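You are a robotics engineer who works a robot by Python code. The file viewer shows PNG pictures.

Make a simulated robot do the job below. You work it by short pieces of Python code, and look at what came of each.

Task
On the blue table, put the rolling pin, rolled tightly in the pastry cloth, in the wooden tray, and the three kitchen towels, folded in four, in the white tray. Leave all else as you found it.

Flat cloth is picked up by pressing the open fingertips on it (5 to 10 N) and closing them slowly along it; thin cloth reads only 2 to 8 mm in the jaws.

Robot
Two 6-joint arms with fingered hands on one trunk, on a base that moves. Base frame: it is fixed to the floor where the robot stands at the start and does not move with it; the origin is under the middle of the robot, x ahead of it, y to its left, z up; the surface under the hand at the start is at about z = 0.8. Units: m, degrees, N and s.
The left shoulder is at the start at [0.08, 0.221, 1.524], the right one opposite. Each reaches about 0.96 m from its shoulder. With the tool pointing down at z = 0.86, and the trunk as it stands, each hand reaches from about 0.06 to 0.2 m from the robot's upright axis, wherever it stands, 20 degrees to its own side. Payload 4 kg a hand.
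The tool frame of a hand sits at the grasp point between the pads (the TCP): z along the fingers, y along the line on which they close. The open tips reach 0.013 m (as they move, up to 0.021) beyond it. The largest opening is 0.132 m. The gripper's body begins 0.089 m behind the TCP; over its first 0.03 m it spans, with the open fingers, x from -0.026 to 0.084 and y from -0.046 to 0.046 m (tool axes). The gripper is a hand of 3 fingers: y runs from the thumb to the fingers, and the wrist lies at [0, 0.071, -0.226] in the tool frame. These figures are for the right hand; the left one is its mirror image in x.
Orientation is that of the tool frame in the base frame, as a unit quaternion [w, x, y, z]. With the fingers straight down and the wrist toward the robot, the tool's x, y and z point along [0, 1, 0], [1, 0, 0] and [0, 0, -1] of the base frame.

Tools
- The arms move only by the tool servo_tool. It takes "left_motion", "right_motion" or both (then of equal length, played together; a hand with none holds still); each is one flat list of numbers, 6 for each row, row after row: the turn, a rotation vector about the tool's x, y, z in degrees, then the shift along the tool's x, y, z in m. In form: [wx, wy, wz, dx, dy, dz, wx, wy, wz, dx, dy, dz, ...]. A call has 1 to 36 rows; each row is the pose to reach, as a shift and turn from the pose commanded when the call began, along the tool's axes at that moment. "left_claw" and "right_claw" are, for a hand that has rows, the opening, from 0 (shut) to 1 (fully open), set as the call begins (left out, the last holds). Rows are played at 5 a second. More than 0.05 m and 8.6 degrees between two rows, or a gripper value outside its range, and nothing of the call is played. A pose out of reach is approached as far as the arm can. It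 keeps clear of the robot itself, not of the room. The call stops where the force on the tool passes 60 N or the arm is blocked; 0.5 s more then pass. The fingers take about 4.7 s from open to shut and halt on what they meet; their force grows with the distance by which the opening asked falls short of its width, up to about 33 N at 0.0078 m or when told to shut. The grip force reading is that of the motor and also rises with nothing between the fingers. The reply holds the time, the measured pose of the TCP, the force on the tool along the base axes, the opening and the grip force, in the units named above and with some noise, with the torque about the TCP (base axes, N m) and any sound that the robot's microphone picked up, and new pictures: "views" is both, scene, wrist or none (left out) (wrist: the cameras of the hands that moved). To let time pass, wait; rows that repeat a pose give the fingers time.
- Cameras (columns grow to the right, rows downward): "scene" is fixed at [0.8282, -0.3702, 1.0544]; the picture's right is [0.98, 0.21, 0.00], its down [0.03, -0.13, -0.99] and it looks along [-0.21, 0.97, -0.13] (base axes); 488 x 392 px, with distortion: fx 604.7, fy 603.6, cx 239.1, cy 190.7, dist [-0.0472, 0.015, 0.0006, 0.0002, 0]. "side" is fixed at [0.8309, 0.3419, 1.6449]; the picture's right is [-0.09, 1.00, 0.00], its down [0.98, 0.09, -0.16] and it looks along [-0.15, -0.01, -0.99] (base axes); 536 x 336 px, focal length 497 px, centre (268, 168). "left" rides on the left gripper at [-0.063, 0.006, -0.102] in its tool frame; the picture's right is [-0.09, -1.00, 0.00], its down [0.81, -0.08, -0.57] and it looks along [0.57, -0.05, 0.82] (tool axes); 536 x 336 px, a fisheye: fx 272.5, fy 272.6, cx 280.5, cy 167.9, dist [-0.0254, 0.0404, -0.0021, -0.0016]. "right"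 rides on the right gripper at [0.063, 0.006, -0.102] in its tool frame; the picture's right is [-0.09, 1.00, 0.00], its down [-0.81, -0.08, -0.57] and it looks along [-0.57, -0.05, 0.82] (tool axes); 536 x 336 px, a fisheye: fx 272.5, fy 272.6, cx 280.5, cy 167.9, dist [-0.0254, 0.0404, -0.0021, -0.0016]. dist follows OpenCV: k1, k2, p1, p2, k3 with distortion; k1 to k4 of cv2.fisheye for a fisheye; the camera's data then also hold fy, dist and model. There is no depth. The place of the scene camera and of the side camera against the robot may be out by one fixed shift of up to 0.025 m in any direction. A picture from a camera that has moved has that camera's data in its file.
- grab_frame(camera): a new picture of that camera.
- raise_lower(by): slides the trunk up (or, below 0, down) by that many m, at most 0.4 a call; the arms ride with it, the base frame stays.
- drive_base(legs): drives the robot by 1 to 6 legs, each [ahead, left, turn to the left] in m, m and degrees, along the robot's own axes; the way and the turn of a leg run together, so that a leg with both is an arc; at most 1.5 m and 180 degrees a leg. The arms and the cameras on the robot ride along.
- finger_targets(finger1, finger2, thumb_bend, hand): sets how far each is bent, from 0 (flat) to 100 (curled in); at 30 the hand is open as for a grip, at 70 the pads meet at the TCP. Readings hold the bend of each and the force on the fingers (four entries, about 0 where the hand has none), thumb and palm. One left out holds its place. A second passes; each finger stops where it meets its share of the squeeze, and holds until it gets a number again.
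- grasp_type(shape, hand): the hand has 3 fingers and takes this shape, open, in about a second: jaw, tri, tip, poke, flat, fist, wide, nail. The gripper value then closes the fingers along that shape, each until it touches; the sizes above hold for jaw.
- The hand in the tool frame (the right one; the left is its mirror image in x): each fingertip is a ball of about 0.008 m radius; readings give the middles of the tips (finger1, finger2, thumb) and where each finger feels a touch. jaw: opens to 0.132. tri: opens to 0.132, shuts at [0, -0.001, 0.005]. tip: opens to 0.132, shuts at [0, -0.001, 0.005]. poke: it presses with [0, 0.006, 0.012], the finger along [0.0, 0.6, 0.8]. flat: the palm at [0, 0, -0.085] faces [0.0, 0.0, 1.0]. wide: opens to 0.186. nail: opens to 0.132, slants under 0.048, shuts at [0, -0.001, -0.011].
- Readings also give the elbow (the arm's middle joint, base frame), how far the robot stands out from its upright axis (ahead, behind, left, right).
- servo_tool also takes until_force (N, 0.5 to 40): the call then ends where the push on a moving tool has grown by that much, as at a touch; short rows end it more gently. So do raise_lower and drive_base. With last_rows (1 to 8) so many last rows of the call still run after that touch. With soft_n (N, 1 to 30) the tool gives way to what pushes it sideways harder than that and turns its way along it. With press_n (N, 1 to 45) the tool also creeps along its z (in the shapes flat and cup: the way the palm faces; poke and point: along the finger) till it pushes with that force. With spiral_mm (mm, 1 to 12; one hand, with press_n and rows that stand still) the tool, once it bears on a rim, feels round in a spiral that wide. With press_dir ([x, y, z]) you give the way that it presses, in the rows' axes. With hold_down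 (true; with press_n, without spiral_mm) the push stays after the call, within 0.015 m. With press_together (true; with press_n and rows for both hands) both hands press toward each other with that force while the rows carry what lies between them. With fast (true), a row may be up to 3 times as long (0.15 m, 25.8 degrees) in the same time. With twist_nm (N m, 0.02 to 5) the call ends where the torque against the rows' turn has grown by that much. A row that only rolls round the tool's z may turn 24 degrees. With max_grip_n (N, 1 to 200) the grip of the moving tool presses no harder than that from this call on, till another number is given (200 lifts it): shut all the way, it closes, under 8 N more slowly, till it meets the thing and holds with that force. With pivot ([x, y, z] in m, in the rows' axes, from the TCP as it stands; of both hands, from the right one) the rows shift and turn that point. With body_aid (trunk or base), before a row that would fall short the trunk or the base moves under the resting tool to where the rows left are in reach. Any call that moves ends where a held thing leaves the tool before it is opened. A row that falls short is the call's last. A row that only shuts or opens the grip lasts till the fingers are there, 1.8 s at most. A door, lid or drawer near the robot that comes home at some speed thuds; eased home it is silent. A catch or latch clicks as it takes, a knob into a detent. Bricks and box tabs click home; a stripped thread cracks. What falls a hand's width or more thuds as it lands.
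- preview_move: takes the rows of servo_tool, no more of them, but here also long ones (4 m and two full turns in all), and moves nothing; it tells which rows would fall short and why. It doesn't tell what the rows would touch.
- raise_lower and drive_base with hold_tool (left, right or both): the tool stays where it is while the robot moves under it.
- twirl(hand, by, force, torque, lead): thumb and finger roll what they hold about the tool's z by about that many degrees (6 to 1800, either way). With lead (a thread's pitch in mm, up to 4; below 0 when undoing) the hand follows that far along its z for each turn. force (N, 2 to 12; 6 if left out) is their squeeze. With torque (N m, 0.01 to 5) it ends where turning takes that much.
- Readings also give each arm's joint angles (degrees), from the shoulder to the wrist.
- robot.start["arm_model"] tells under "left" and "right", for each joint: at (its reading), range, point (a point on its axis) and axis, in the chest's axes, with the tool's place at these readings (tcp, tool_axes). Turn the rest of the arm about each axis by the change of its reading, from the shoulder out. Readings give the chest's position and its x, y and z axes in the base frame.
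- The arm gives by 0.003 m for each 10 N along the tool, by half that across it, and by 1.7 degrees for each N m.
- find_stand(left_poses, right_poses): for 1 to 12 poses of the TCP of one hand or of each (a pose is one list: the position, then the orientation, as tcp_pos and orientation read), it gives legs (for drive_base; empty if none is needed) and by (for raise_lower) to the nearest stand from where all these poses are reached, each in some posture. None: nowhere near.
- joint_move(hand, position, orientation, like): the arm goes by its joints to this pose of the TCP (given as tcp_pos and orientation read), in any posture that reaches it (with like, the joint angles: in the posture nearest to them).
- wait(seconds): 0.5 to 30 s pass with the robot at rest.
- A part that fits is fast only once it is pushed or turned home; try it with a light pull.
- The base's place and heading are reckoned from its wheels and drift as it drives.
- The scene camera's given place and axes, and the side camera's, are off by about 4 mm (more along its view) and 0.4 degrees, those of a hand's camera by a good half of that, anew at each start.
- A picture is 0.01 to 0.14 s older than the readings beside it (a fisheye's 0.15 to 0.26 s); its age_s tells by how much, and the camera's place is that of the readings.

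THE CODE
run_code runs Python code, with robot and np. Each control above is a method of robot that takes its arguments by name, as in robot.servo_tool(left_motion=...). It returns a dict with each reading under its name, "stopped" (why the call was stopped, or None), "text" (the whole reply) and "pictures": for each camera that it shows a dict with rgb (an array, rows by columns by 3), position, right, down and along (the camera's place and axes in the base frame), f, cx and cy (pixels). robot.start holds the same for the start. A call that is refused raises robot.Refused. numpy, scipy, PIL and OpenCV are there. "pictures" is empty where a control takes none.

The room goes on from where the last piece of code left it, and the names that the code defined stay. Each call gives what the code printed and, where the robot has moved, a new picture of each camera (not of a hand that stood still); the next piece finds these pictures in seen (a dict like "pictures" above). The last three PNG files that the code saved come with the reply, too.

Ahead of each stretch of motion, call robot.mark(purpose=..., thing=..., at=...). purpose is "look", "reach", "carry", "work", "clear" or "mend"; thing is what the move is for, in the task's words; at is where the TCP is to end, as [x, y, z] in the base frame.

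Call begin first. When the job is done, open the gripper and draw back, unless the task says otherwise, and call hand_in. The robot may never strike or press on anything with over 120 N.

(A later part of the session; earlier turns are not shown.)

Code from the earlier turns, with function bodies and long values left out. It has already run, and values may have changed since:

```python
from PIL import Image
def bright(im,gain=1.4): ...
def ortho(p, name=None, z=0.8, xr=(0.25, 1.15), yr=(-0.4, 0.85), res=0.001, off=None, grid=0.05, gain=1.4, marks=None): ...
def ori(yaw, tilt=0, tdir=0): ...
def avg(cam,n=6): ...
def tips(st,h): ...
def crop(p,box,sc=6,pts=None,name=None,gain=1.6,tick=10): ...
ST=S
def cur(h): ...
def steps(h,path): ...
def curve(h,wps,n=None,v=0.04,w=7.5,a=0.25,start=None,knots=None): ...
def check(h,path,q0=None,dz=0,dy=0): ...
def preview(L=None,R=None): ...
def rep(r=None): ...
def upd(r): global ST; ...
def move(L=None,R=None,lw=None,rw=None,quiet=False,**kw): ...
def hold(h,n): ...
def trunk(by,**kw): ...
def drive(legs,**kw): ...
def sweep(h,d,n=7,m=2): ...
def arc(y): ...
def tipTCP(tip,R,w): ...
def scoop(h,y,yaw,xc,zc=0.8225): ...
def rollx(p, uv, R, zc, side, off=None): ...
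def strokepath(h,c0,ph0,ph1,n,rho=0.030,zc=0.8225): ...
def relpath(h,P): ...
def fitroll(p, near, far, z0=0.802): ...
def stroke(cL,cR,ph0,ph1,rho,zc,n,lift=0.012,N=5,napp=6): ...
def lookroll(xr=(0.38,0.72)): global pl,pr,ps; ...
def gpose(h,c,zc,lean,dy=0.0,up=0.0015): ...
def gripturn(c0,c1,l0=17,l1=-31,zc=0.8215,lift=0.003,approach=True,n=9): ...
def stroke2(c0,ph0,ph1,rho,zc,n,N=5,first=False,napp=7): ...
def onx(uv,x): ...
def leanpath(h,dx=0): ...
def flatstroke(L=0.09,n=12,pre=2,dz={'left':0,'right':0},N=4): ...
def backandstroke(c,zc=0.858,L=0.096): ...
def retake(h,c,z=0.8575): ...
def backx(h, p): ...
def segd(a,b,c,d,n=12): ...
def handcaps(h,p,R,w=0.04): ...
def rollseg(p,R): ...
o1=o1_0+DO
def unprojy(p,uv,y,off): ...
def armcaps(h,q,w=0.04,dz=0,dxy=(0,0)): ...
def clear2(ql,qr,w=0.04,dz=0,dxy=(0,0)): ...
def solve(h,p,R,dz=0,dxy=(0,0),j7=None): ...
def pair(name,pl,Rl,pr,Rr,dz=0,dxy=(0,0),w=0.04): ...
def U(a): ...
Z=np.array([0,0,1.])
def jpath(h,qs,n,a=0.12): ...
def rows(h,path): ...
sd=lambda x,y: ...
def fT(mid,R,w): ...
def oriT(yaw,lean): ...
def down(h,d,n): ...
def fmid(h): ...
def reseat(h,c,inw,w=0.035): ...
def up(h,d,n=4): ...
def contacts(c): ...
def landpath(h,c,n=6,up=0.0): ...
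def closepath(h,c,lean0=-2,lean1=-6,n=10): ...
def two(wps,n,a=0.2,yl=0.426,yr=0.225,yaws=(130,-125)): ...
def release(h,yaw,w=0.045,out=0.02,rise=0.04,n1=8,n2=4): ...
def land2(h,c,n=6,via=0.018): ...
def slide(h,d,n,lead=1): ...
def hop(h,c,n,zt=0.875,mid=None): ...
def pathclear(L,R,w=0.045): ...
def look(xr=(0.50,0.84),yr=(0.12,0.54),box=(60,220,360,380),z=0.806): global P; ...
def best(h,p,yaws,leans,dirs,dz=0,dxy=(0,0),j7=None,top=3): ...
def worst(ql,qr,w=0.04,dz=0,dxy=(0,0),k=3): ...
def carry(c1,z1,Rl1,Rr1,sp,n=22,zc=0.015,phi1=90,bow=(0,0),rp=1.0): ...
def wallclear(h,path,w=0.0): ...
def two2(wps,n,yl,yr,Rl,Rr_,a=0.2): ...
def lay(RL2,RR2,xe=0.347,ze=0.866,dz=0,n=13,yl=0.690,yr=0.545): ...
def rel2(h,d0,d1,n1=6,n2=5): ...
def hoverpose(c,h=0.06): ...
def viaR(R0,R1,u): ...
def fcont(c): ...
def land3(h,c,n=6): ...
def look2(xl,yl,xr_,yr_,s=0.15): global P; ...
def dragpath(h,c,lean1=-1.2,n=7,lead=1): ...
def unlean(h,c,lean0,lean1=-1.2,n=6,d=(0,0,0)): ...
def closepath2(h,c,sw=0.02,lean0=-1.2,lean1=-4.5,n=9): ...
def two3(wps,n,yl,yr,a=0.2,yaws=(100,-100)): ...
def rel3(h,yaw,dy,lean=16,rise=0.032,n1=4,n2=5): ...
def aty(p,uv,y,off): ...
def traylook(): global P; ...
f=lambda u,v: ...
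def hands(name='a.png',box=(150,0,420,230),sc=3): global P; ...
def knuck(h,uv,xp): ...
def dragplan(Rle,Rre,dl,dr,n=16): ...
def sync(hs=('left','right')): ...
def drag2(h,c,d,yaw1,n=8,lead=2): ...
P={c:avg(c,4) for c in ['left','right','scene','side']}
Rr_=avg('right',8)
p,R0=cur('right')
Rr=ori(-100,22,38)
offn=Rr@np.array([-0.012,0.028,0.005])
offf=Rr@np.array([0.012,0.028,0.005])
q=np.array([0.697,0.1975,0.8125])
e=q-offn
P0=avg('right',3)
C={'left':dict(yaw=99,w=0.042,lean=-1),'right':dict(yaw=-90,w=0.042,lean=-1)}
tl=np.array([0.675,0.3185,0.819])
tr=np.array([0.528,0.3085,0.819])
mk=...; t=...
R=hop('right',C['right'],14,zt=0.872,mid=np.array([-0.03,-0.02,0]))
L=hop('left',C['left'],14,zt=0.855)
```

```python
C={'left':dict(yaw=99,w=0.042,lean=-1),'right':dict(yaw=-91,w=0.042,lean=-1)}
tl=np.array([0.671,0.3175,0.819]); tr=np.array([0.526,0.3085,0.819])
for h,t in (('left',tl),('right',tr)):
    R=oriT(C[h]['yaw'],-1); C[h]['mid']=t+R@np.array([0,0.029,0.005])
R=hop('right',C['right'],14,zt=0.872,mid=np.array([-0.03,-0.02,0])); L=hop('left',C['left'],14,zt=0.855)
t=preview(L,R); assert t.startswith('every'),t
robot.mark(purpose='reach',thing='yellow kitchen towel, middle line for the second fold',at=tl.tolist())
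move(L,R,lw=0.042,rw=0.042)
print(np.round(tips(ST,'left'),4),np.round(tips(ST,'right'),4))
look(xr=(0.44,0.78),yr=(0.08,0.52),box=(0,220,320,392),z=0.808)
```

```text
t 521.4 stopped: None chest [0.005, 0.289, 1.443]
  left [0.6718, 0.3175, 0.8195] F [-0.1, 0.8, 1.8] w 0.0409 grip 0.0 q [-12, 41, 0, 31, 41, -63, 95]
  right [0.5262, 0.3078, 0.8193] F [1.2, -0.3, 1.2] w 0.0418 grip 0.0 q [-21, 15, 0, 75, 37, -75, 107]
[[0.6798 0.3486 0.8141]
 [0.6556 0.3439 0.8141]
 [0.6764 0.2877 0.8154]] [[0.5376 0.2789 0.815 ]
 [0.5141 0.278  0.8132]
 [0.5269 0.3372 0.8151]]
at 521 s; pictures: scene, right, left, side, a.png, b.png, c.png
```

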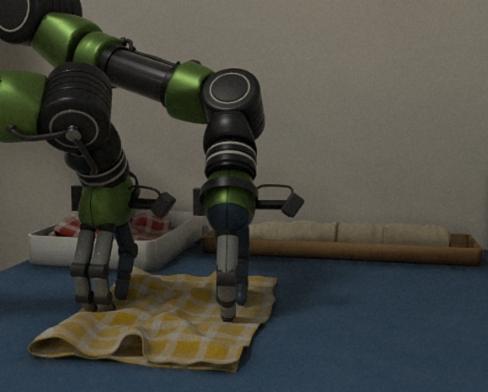

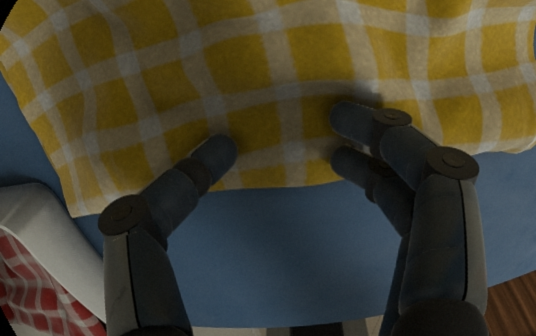

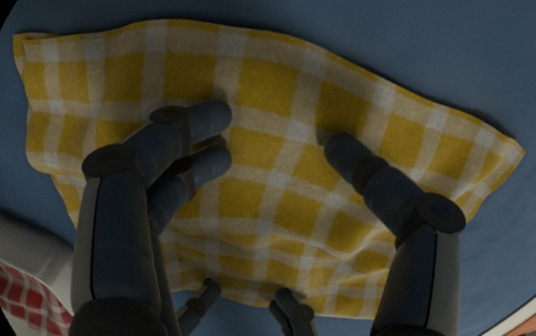

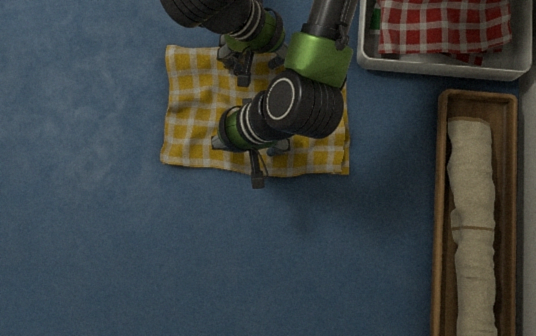

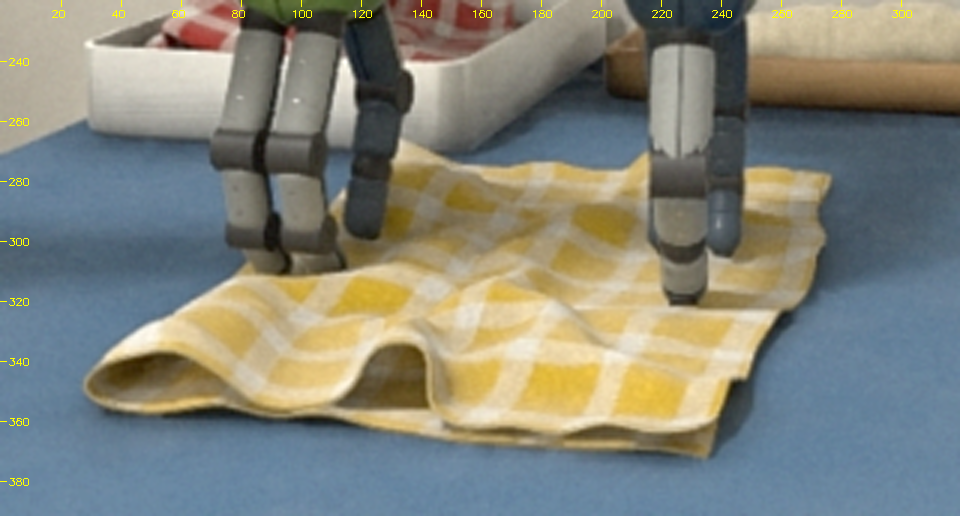

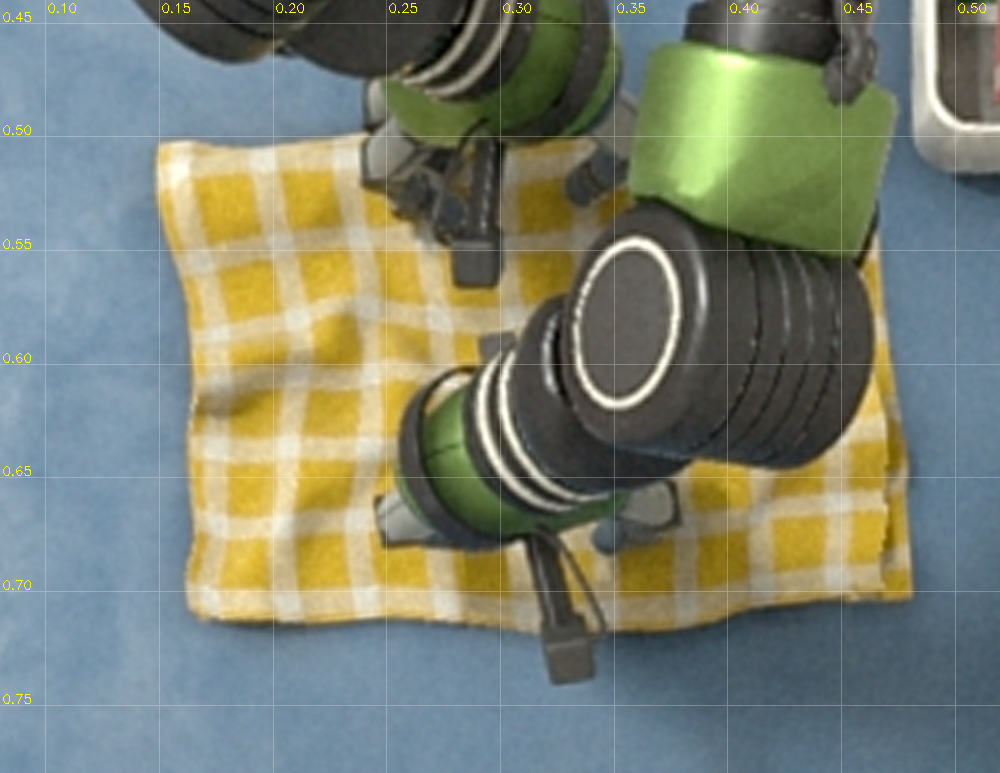

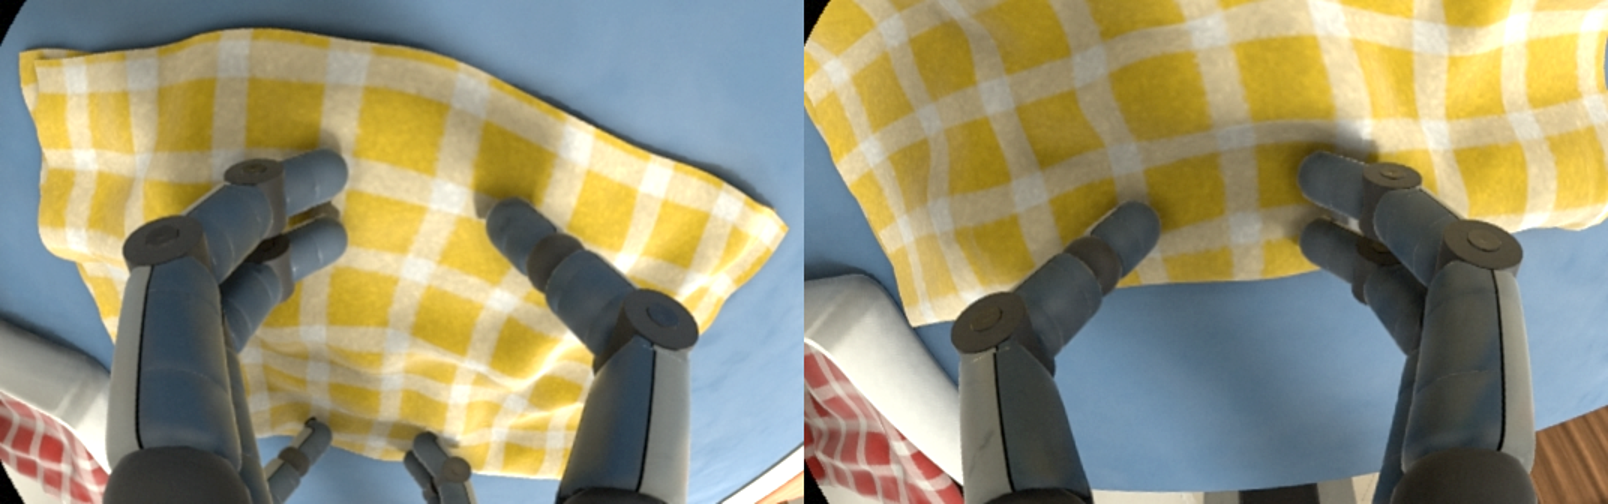

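```python
robot.mark(purpose='work',thing='yellow kitchen towel, pinch on the middle line',at=[0.671,0.3175,0.815])
move(down('left',0.003,4),down('right',0.003,4),press_n=8)
r=move(closepath('left',C['left'],-1,-4,9),closepath('right',C['right'],-1,-4,9),lw=0,rw=0,press_n=8)
print(r['left_fingertips'],r['right_fingertips'])
P0={c:avg(c,2) for c in ['left','right']}
robot.mark(purpose='work',thing='yellow kitchen towel, lift by the middle line to fold it',at=[0.66,0.325,0.995])
move(up('left',[-0.002,0,0.06],5),up('right',[0,0,0.06],5))
P={c:avg(c,4) for c in ['left','right','scene','side']}
crop(P['scene'],(0,160,330,392),3,name='a.png',gain=2,tick=20)
Image.fromarray(np.vstack([np.hstack([bright(p['left']['rgb'],2),bright(p['right']['rgb'],2)]) for p in (P0,P)])).resize((1608,1008)).save('c.png')
```

```text
t 522.9 stopped: None chest [0.003, 0.289, 1.443]
  left [0.6713, 0.317, 0.8155] F [0.1, 1.7, 6.5] w 0.0422 grip 0.0 q [-12, 43, 0, 28, 42, -62, 94]
  right [0.5263, 0.3081, 0.8153] F [-0.4, -2.0, 9.7] w 0.0422 grip 0.0 q [-21, 15, 0, 74, 37, -74, 107]
t 525.3 stopped: None chest [0.003, 0.289, 1.443]
  left [0.6723, 0.3169, 0.817] F [-2.2, 2.8, 10.7] w 0.0 grip 22.3 q [-14, 44, 0, 25, 39, -61, 96]
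  right [0.5268, 0.3087, 0.8152] F [1.9, -1.1, 5.4] w 0.0089 grip 32.8 q [-23, 16, 0, 73, 34, -75, 109]
[[-0.012, 0.006, 0.0066], [0.0123, 0.0051, 0.0076], [-0.0005, -0.0138, 0.0047]] [[0.0122, 0.001, 0.0043], [-0.0119, 0.0071, 0.0035], [0.0001, -0.0122, 0.0012]]
t 527.5 stopped: None chest [0.005, 0.289, 1.443]
  left [0.6691, 0.3176, 0.8738] F [0.2, 0.9, 1.0] w 0.0 grip 32.4 q [-14, 37, 0, 50, 34, -74, 106]
  right [0.5266, 0.308, 0.8732] F [1.1, -0.1, 0.6] w 0.0065 grip 33.4 q [-23, 15, 0, 84, 33, -84, 114]
at 528 s; pictures: scene, right, left, side, a.png, c.png
```

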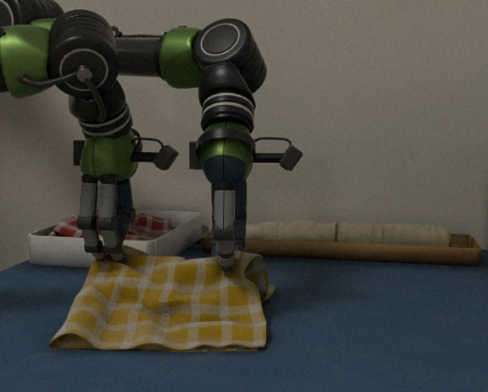

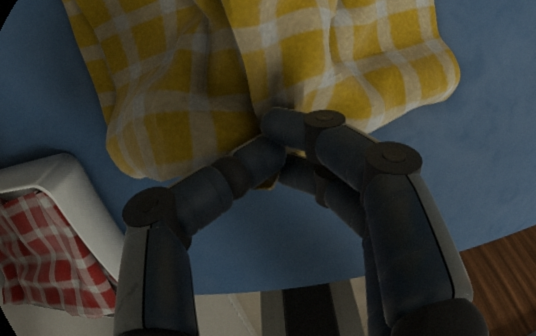

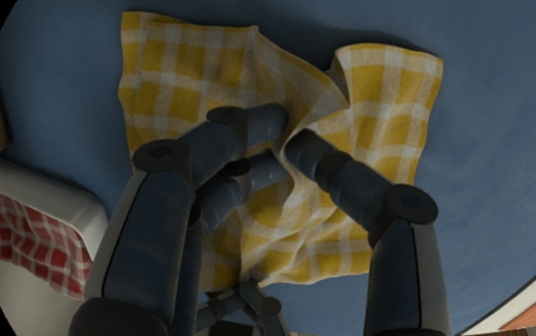

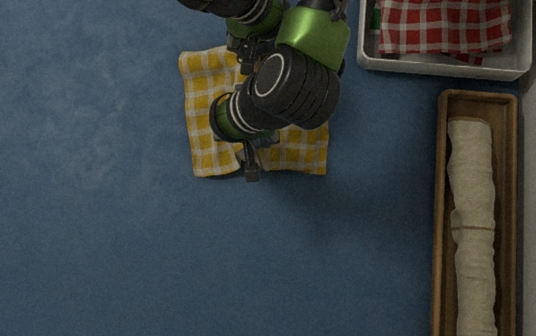

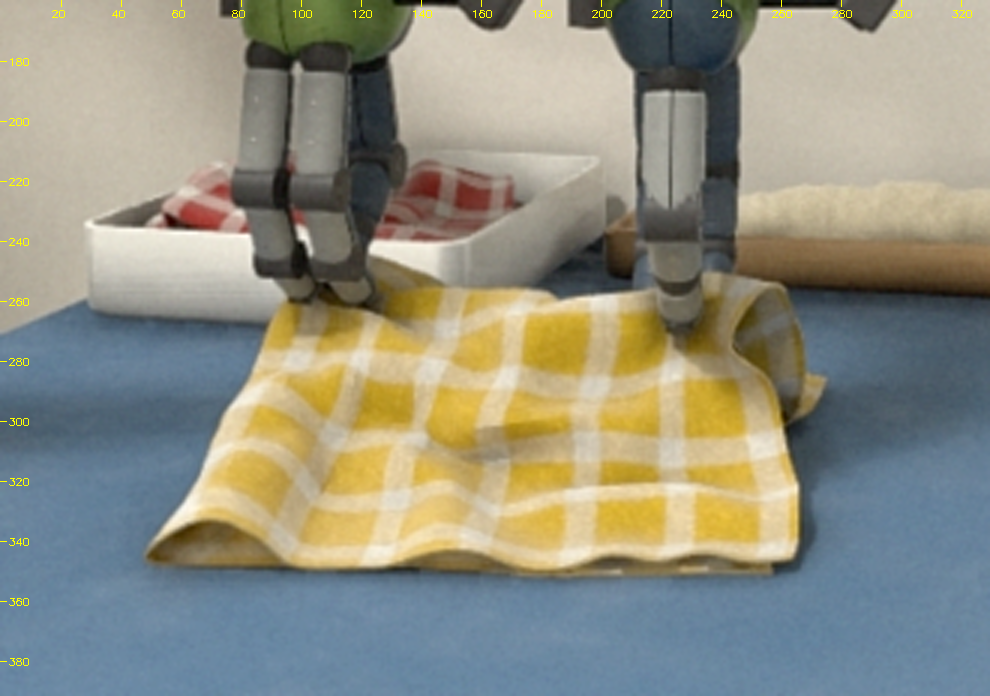

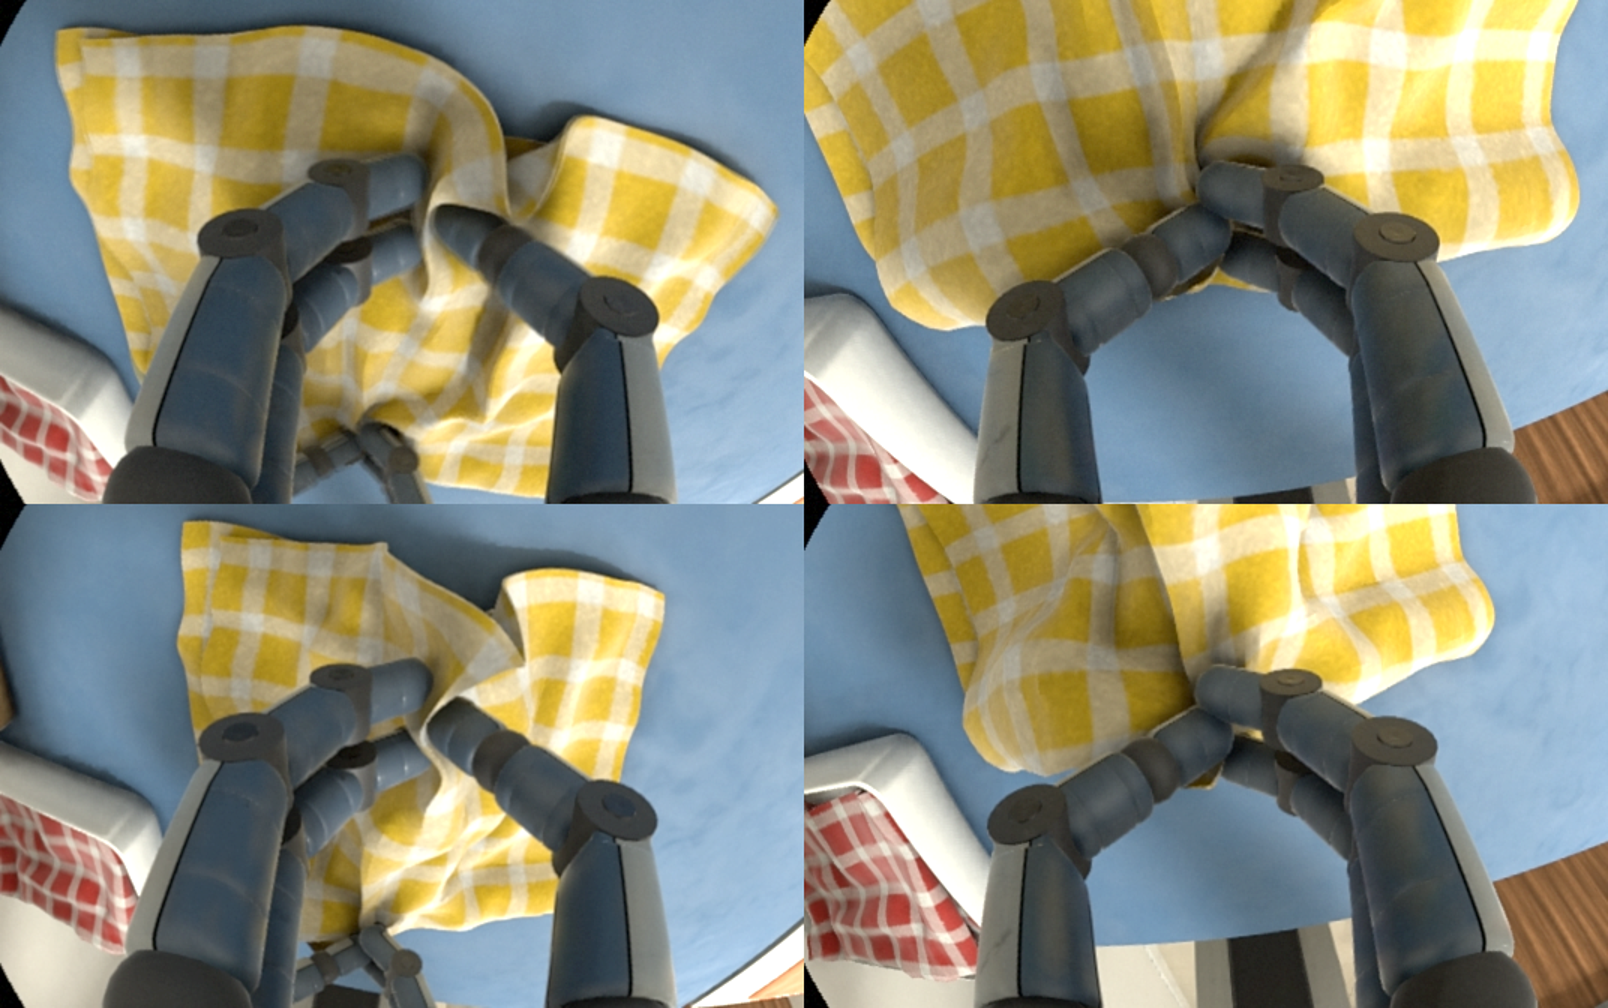

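```python
L=up('left',[-0.012,0.008,0.125],7); R=up('right',[-0.012,0.005,0.125],7)
t=preview(L,R); assert t.startswith('every'),t
move(L,R)
P={c:avg(c,4) for c in ['left','right','scene','side']}
crop(P['scene'],(0,100,330,392),3,name='a.png',gain=2,tick=20)
Image.fromarray(np.hstack([bright(P['left']['rgb'],2),bright(P['right']['rgb'],2)])).resize((1608,504)).save('c.png')
```

```text
t 529.5 stopped: None chest [0.005, 0.289, 1.443]
  left [0.6573, 0.3243, 0.9991] F [-0.3, 0.8, 0.9] w 0.0 grip 33.5 q [-13, 35, 0, 74, 33, -93, 119]
  right [0.5156, 0.3132, 0.9981] F [1.3, -1.0, 0.5] w 0.0065 grip 32.9 q [-24, 18, 0, 101, 33, -100, 126]
at 532 s; pictures: scene, right, left, side, a.png, c.png
```

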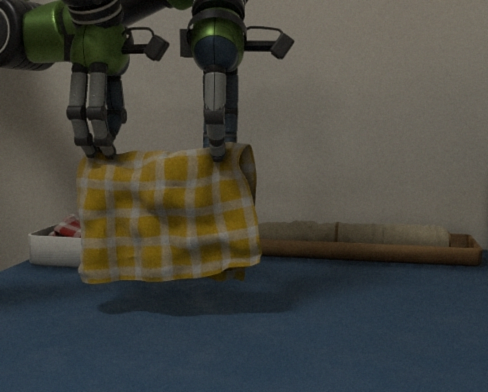

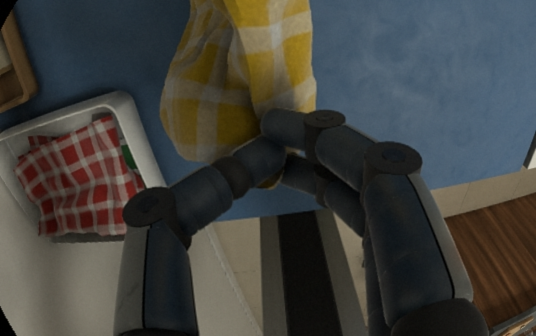

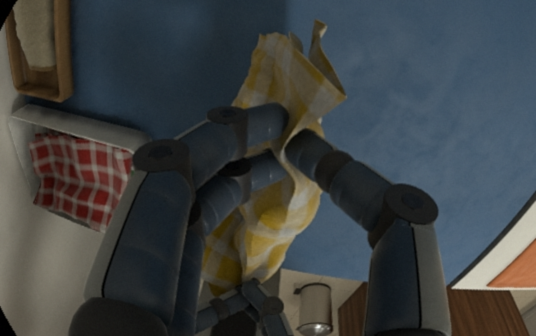

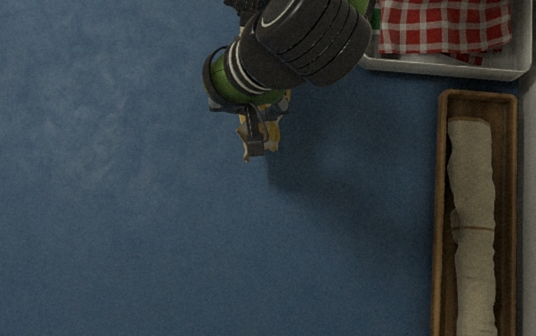

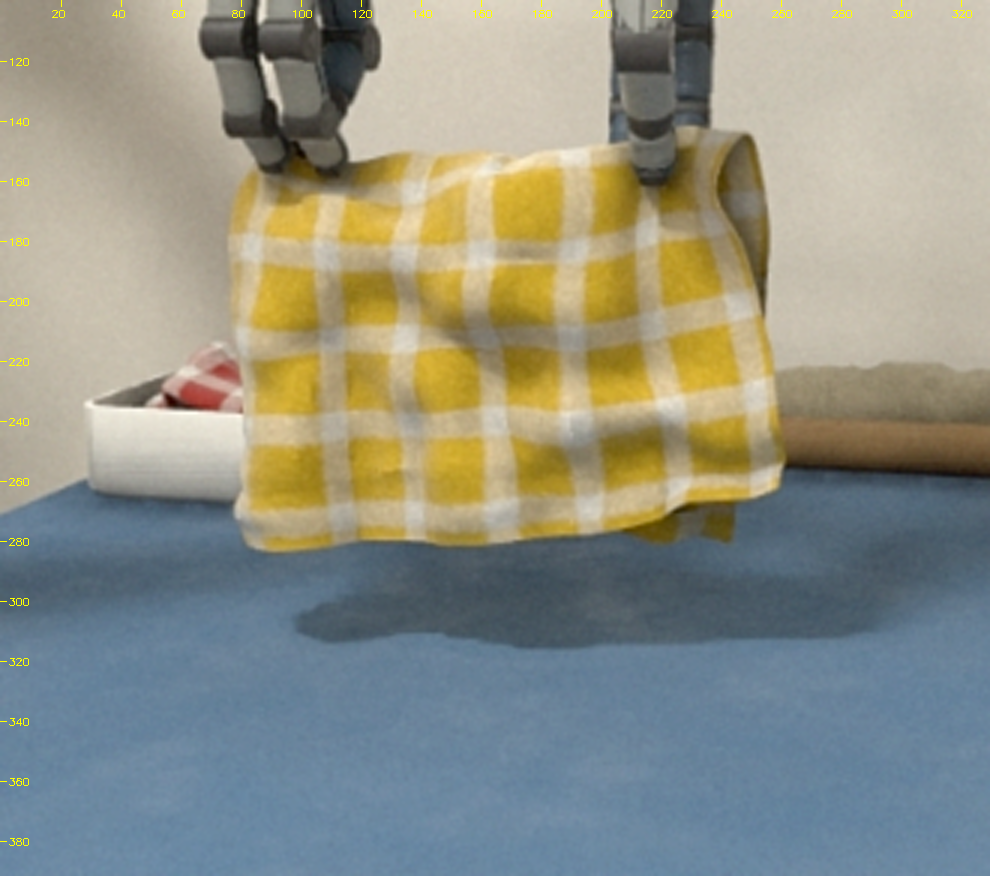

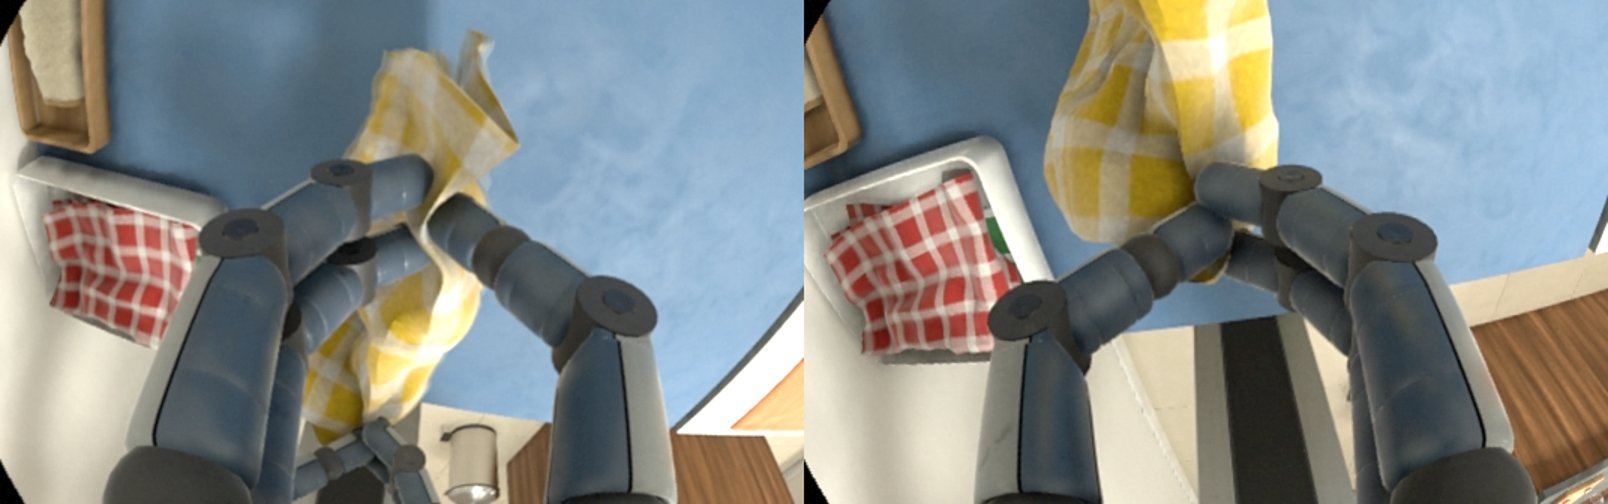

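```python
for dz in (0,0.05,0.1):
    for nm,x,z,RL,RR in (('start',0.335,1.04,ori(165,14,78),ori(-20,26,40)),('start2',0.335,1.04,ori(165,16,70),ori(-20,28,55)),('mid',0.39,0.96,ori(165,14,78),ori(-20,24,55)),('end',0.468,0.875,ori(165,14,82),ori(-20,20,70)),('end2',0.468,0.875,ori(165,14,82),ori(-20,24,65))):
        pair('%.2f %s'%(dz,nm),(x,0.686,z),RL,(x,0.543,z),RR,dz=dz,w=0.0 if 'end' not in nm else 0.028)
print(ST['trunk travel left (down, up)'])
```

```text
0.00 start L e0.000 m  2 [ 39 -15 145  24 -94 130] | R e0.000 m  8 [ -58   18  106   33 -107   84] | clr 0.020 ymax 0.746
0.00 start2 L e0.000 m  1 [ 40 -18 146  25 -91 128] | R e0.000 m 11 [ -54   16  107   40 -104   81] | clr 0.029 ymax 0.743
0.00 mid   L e0.000 m 18 [ 32 -14 129  20 -78 131] | R e0.000 m 16 [-49  19  89  40 -99  71] | clr 0.026 ymax 0.746
0.00 end   L e0.000 m 38 [ 24  -6 107  16 -64 134] | R e0.000 m 23 [-41  32  54  44 -92  53] | clr 0.026 ymax 0.745
0.00 end2  L e0.000 m 38 [ 24  -6 107  16 -64 134] | R e0.000 m 25 [-41  29  59  44 -90  52] | clr 0.030 ymax 0.745
0.05 start L e0.000 m  8 [ 39 -20 139  24 -85 126] | R e0.000 m 15 [ -58   15  102   32 -100   80] | clr 0.020 ymax 0.746
0.05 start2 L e0.000 m  8 [ 39 -22 139  25 -81 124] | R e0.000 m 17 [-54  13 102  39 -98  76] | clr 0.029 ymax 0.743
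0.05 mid   L e0.000 m 25 [ 32 -16 122  21 -70 128] | R e0.000 m 22 [-49  18  83  39 -93  66] | clr 0.026 ymax 0.746
0.05 end   L e0.000 m 41 [ 24  -6  99  17 -56 131] | R e0.000 m 31 [-41  36  39  44 -84  46] | clr 0.026 ymax 0.745
0.05 end2  L e0.000 m 41 [ 24  -6  99  17 -56 131] | R e0.000 m 33 [-41  32  46  44 -82  45] | clr 0.030 ymax 0.745
0.10 start L e0.000 m 15 [ 39 -23 132  25 -76 122] | R e0.000 m 22 [-58  13  96  31 -93  76] | clr 0.020 ymax 0.746
0.10 start2 L e0.000 m 15 [ 39 -25 132  26 -72 120] | R e0.000 m 23 [-54  11  96  39 -92  71] | clr 0.029 ymax 0.743
0.10 mid   L e0.000 m 33 [ 31 -17 114  22 -62 124] | R e0.000 m 29 [-49  18  74  39 -86  60] | clr 0.026 ymax 0.746
0.10 end   L e0.000 m 45 [ 24  -5  89  20 -48 127] | R e0.012 m  0 [-42  51   2  48 -67  29] | clr 0.027 ymax 0.745
0.10 end2  L e0.000 m 45 [ 24  -5  89  20 -48 127] | R e0.000 m 15 [-41  42  17  48 -69  31] | clr 0.030 ymax 0.745
[-0.696, 0.144]
at 532 s; pictures: none, as the robot has not moved
```

```python
RL1=ori(165,24,50); RR1=ori(-18,28,35)
sp=np.linalg.norm((cur('left')[0]-cur('right')[0])[:2]); print(sp)
L,R=carry((0.500,0.612),1.024,RL1,RR1,sp,n=19,zc=0.028,phi1=108)
print(L[-1][0],R[-1][0],steps('left',L),steps('right',R),check('left',L),check('right',R),pathclear(L,R,0.0),wallclear('left',L))
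t=preview(L,R); print(t[:300])
if t.startswith('every'):
    robot.mark(purpose='carry',thing='yellow kitchen towel to the white tray',at=L[-1][0].round(3).tolist())
    move(L,R)
    P={c:avg(c,4) for c in ['left','right','scene','side']}
    crop(P['scene'],(0,80,280,300),4,name='a.png',gain=2,tick=20)
    ortho(P['side'],'b.png',z=0.87,xr=(0.40,0.65),yr=(0.42,0.80),res=0.0004,off=o1,grid=0.05,gain=1.8)
    Image.fromarray(np.hstack([bright(P['left']['rgb'],2),bright(P['right']['rgb'],2)])).resize((1608,504)).save('c.png')
```

```text
0.14393640957033765
[0.4777606  0.68044583 1.024     ] [0.5222394  0.54355417 1.024     ] (np.float64(0.02735536596453874), np.float64(4.289120441187532)) (np.float64(0.0190087233318744), np.float64(4.763178110119267)) err 0.0001 margin 17 q [24, -7, 0, 130, 17, -71, 135] err 0.0001 margin 7 q [-43, 34, 0, 78, 31, -103, 63] [-0.009 -0.003  0.004  0.013  0.013  0.013  0.013  0.013  0.013  0.013
  0.014  0.015  0.016  0.017  0.019  0.021  0.023  0.024  0.025] 0.73
every row is in reach
left fingertips at the last pose, as now bent (base frame): [[0.477, 0.694, 1.022], [0.474, 0.671, 1.013], [0.488, 0.678, 1.022]]
right fingertips at the last pose, as now bent (base frame): [[0.526, 0.555, 1.023], [0.522, 0.532, 1.016], [0.516, 0.545, 1.021]]
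t 537.0 stopped: None chest [0.004, 0.291, 1.443]
  left [0.4773, 0.6799, 1.0226] F [1.3, -1.8, -0.1] w 0.0 grip 33.0 q [24, -8, 0, 131, 17, -71, 135]
  right [0.5222, 0.5425, 1.0217] F [-0.1, 0.2, 1.3] w 0.0049 grip 33.0 q [-43, 33, 0, 79, 32, -104, 63]
at 537 s; pictures: scene, right, left, side, a.png, b.png, c.png
```

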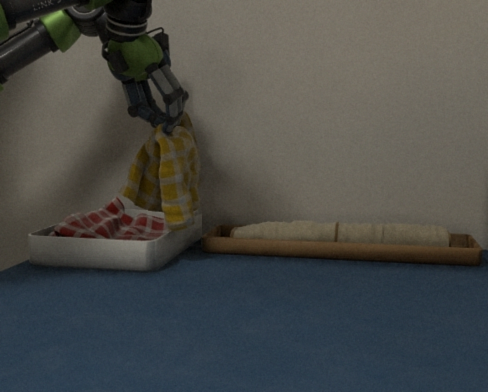

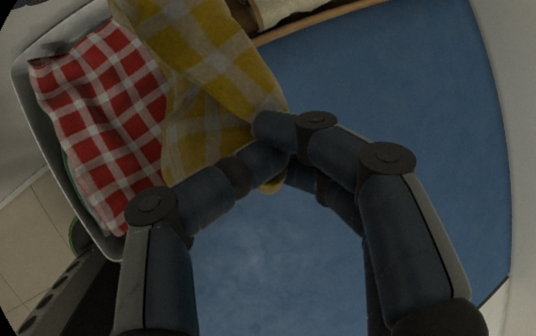

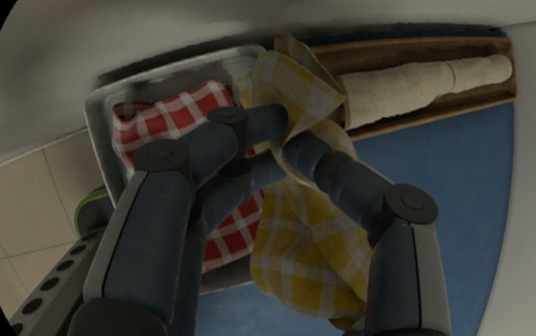

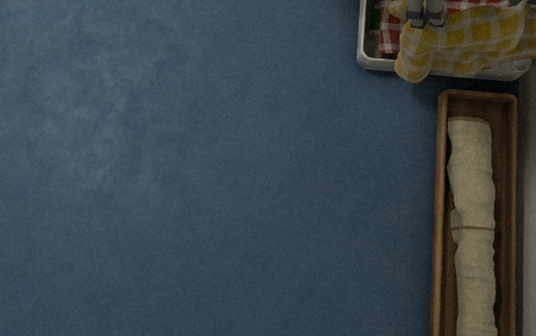

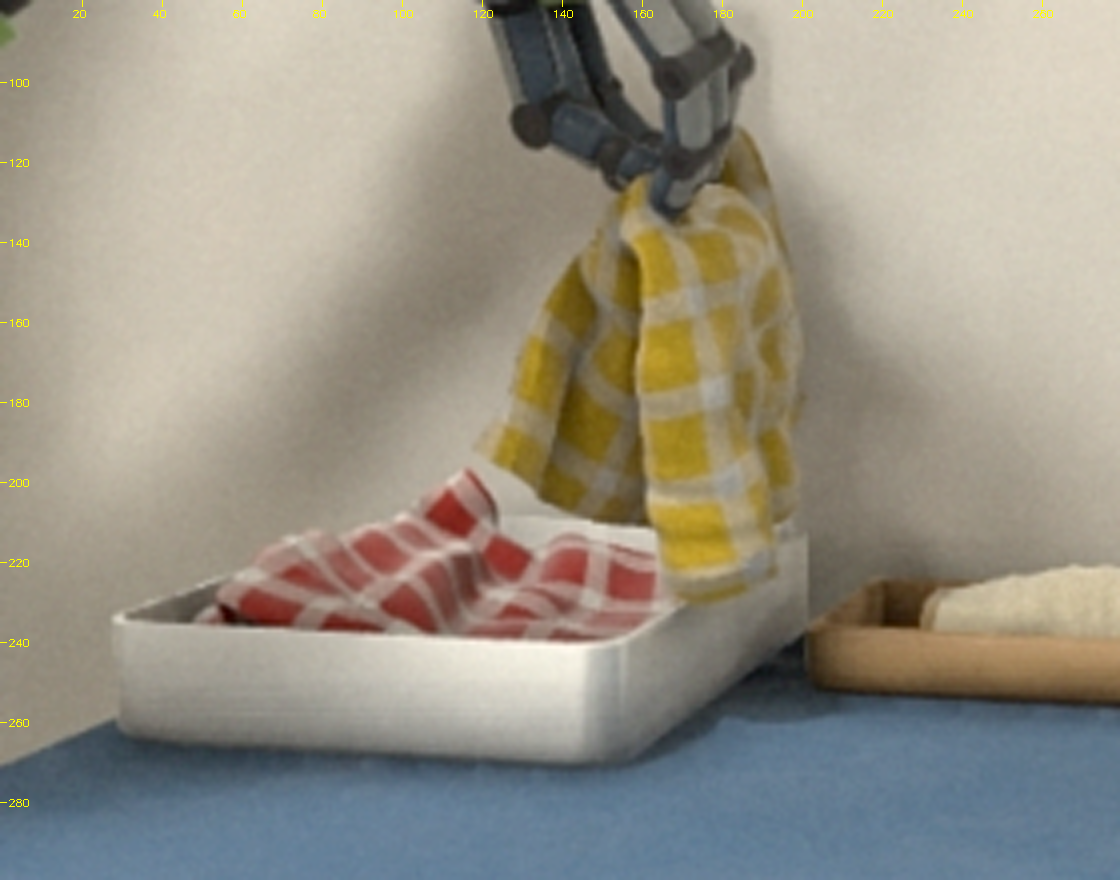

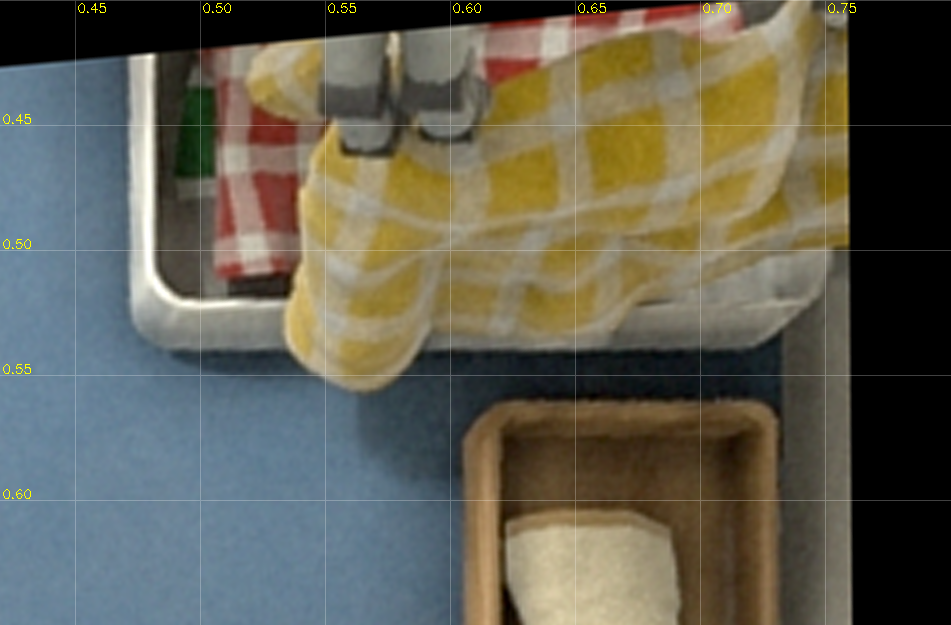

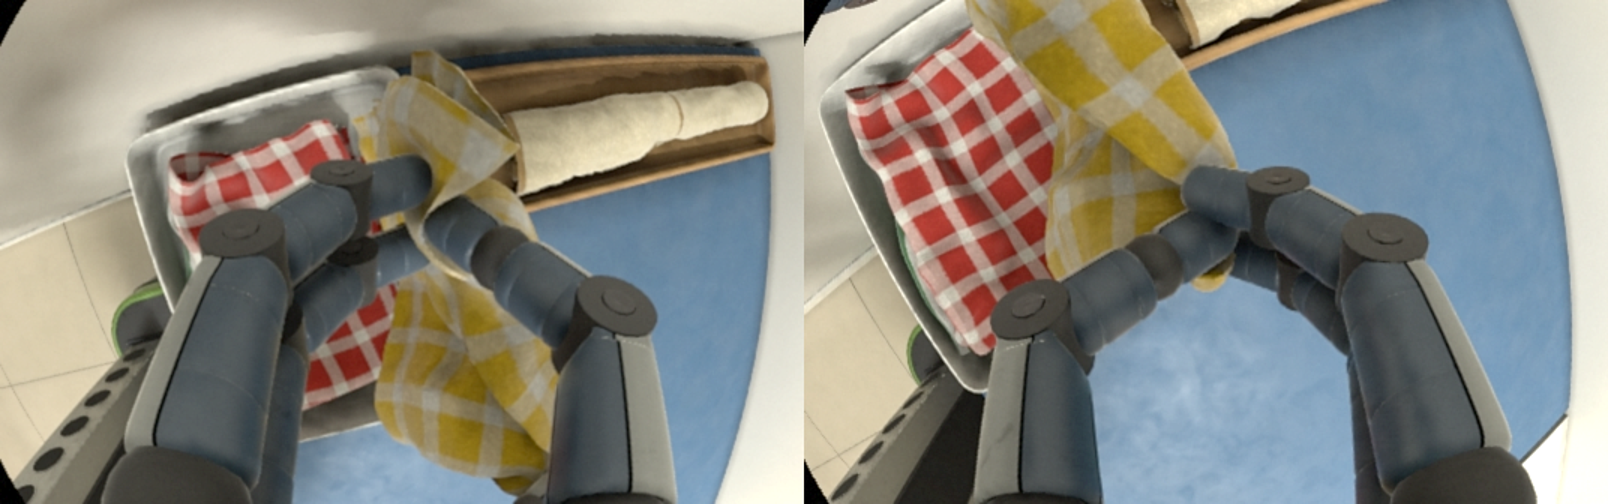

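```python
print(ST['right_fingertips'],ST['right_bend'])
RL2=ori(165,14,78); RR2=ori(-20,22,40); RRm=ori(-16,33,28)
wr=[(0.550,0.992),(0.558,0.960),(0.530,0.965),(0.48,0.976),(0.42,0.955),(0.385,0.926),(0.365,0.893)]
wl=[(0.487,1.005),(0.490,0.986),(0.476,0.982),(0.452,0.975),(0.412,0.952),(0.383,0.926),(0.365,0.894)]
yc=[0.607,0.604,0.606,0.610,0.613,0.614,0.614]
fl=[0.05,0.1,0.2,0.35,0.6,0.8,1]
R0=cur('right')[1]; RRs=[viaR(R0,RRm,0.6),RRm,RRm,viaR(RRm,RR2,0.25),viaR(RRm,RR2,0.6),viaR(RRm,RR2,0.82),RR2]
WL=[];WR=[]
for (xl,zl),(xr,zr),u,c,B in zip(wl,wr,fl,yc,RRs):
    dy=np.sqrt(0.144**2-(xl-xr)**2-(zl-zr)**2)
    WL.append(((xl,c+dy/2,zl),viaR(cur('left')[1],RL2,u))); WR.append(((xr,c-dy/2,zr),B))
kn=[0,0.14,0.25,0.36,0.51,0.70,0.85,1]
L=curve('left',WL,n=20,a=0.15,knots=kn); R=curve('right',WR,n=20,a=0.15,knots=kn)
print(steps('left',L),steps('right',R),check('left',L),check('right',R),pathclear(L,R,0.0),wallclear('left',L))
t=preview(L,R); print(t[:400])
if t.startswith('every'):
    robot.mark(purpose='carry',thing='yellow kitchen towel, laid on the red one in the white tray',at=L[-1][0].round(3).tolist())
    move(L,R); traylook()
```

```text
[[0.0123, -0.0042, 0.0021], [-0.0131, 0.0026, 0.0024], [-0.0001, -0.0064, -0.001]] [75.0, 72.0, 67.0]
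(np.float64(0.014947963159204835), np.float64(0.9976352055648866)) (np.float64(0.020618045897769353), np.float64(1.55273347326951)) err 0.0001 margin 18 q [34, -20, 0, 122, 23, -68, 124] err 0.0001 margin 12 q [-54, 16, 0, 83, 33, -91, 70] [0.025 0.026 0.026 0.024 0.022 0.021 0.018 0.016 0.013 0.011 0.011 0.01
 0.011 0.011 0.012 0.013 0.014 0.015 0.016 0.016] 0.746
every row is in reach
left fingertips at the last pose, as now bent (base frame): [[0.364, 0.7, 0.891], [0.361, 0.677, 0.885], [0.374, 0.685, 0.89]]
right fingertips at the last pose, as now bent (base frame): [[0.365, 0.554, 0.893], [0.365, 0.53, 0.885], [0.359, 0.543, 0.891]]
t 541.6 stopped: None chest [0.002, 0.29, 1.443]
  left [0.3641, 0.6867, 0.8925] F [1.2, -1.8, 0.5] w 0.0 grip 33.0 q [34, -20, 0, 123, 23, -68, 123]
  right [0.3645, 0.5407, 0.8914] F [0.2, 0.7, 1.0] w 0.0047 grip 32.8 q [-54, 16, 0, 84, 33, -91, 71]
at 542 s; pictures: scene, right, left, side, a.png, b.png, c.png
```

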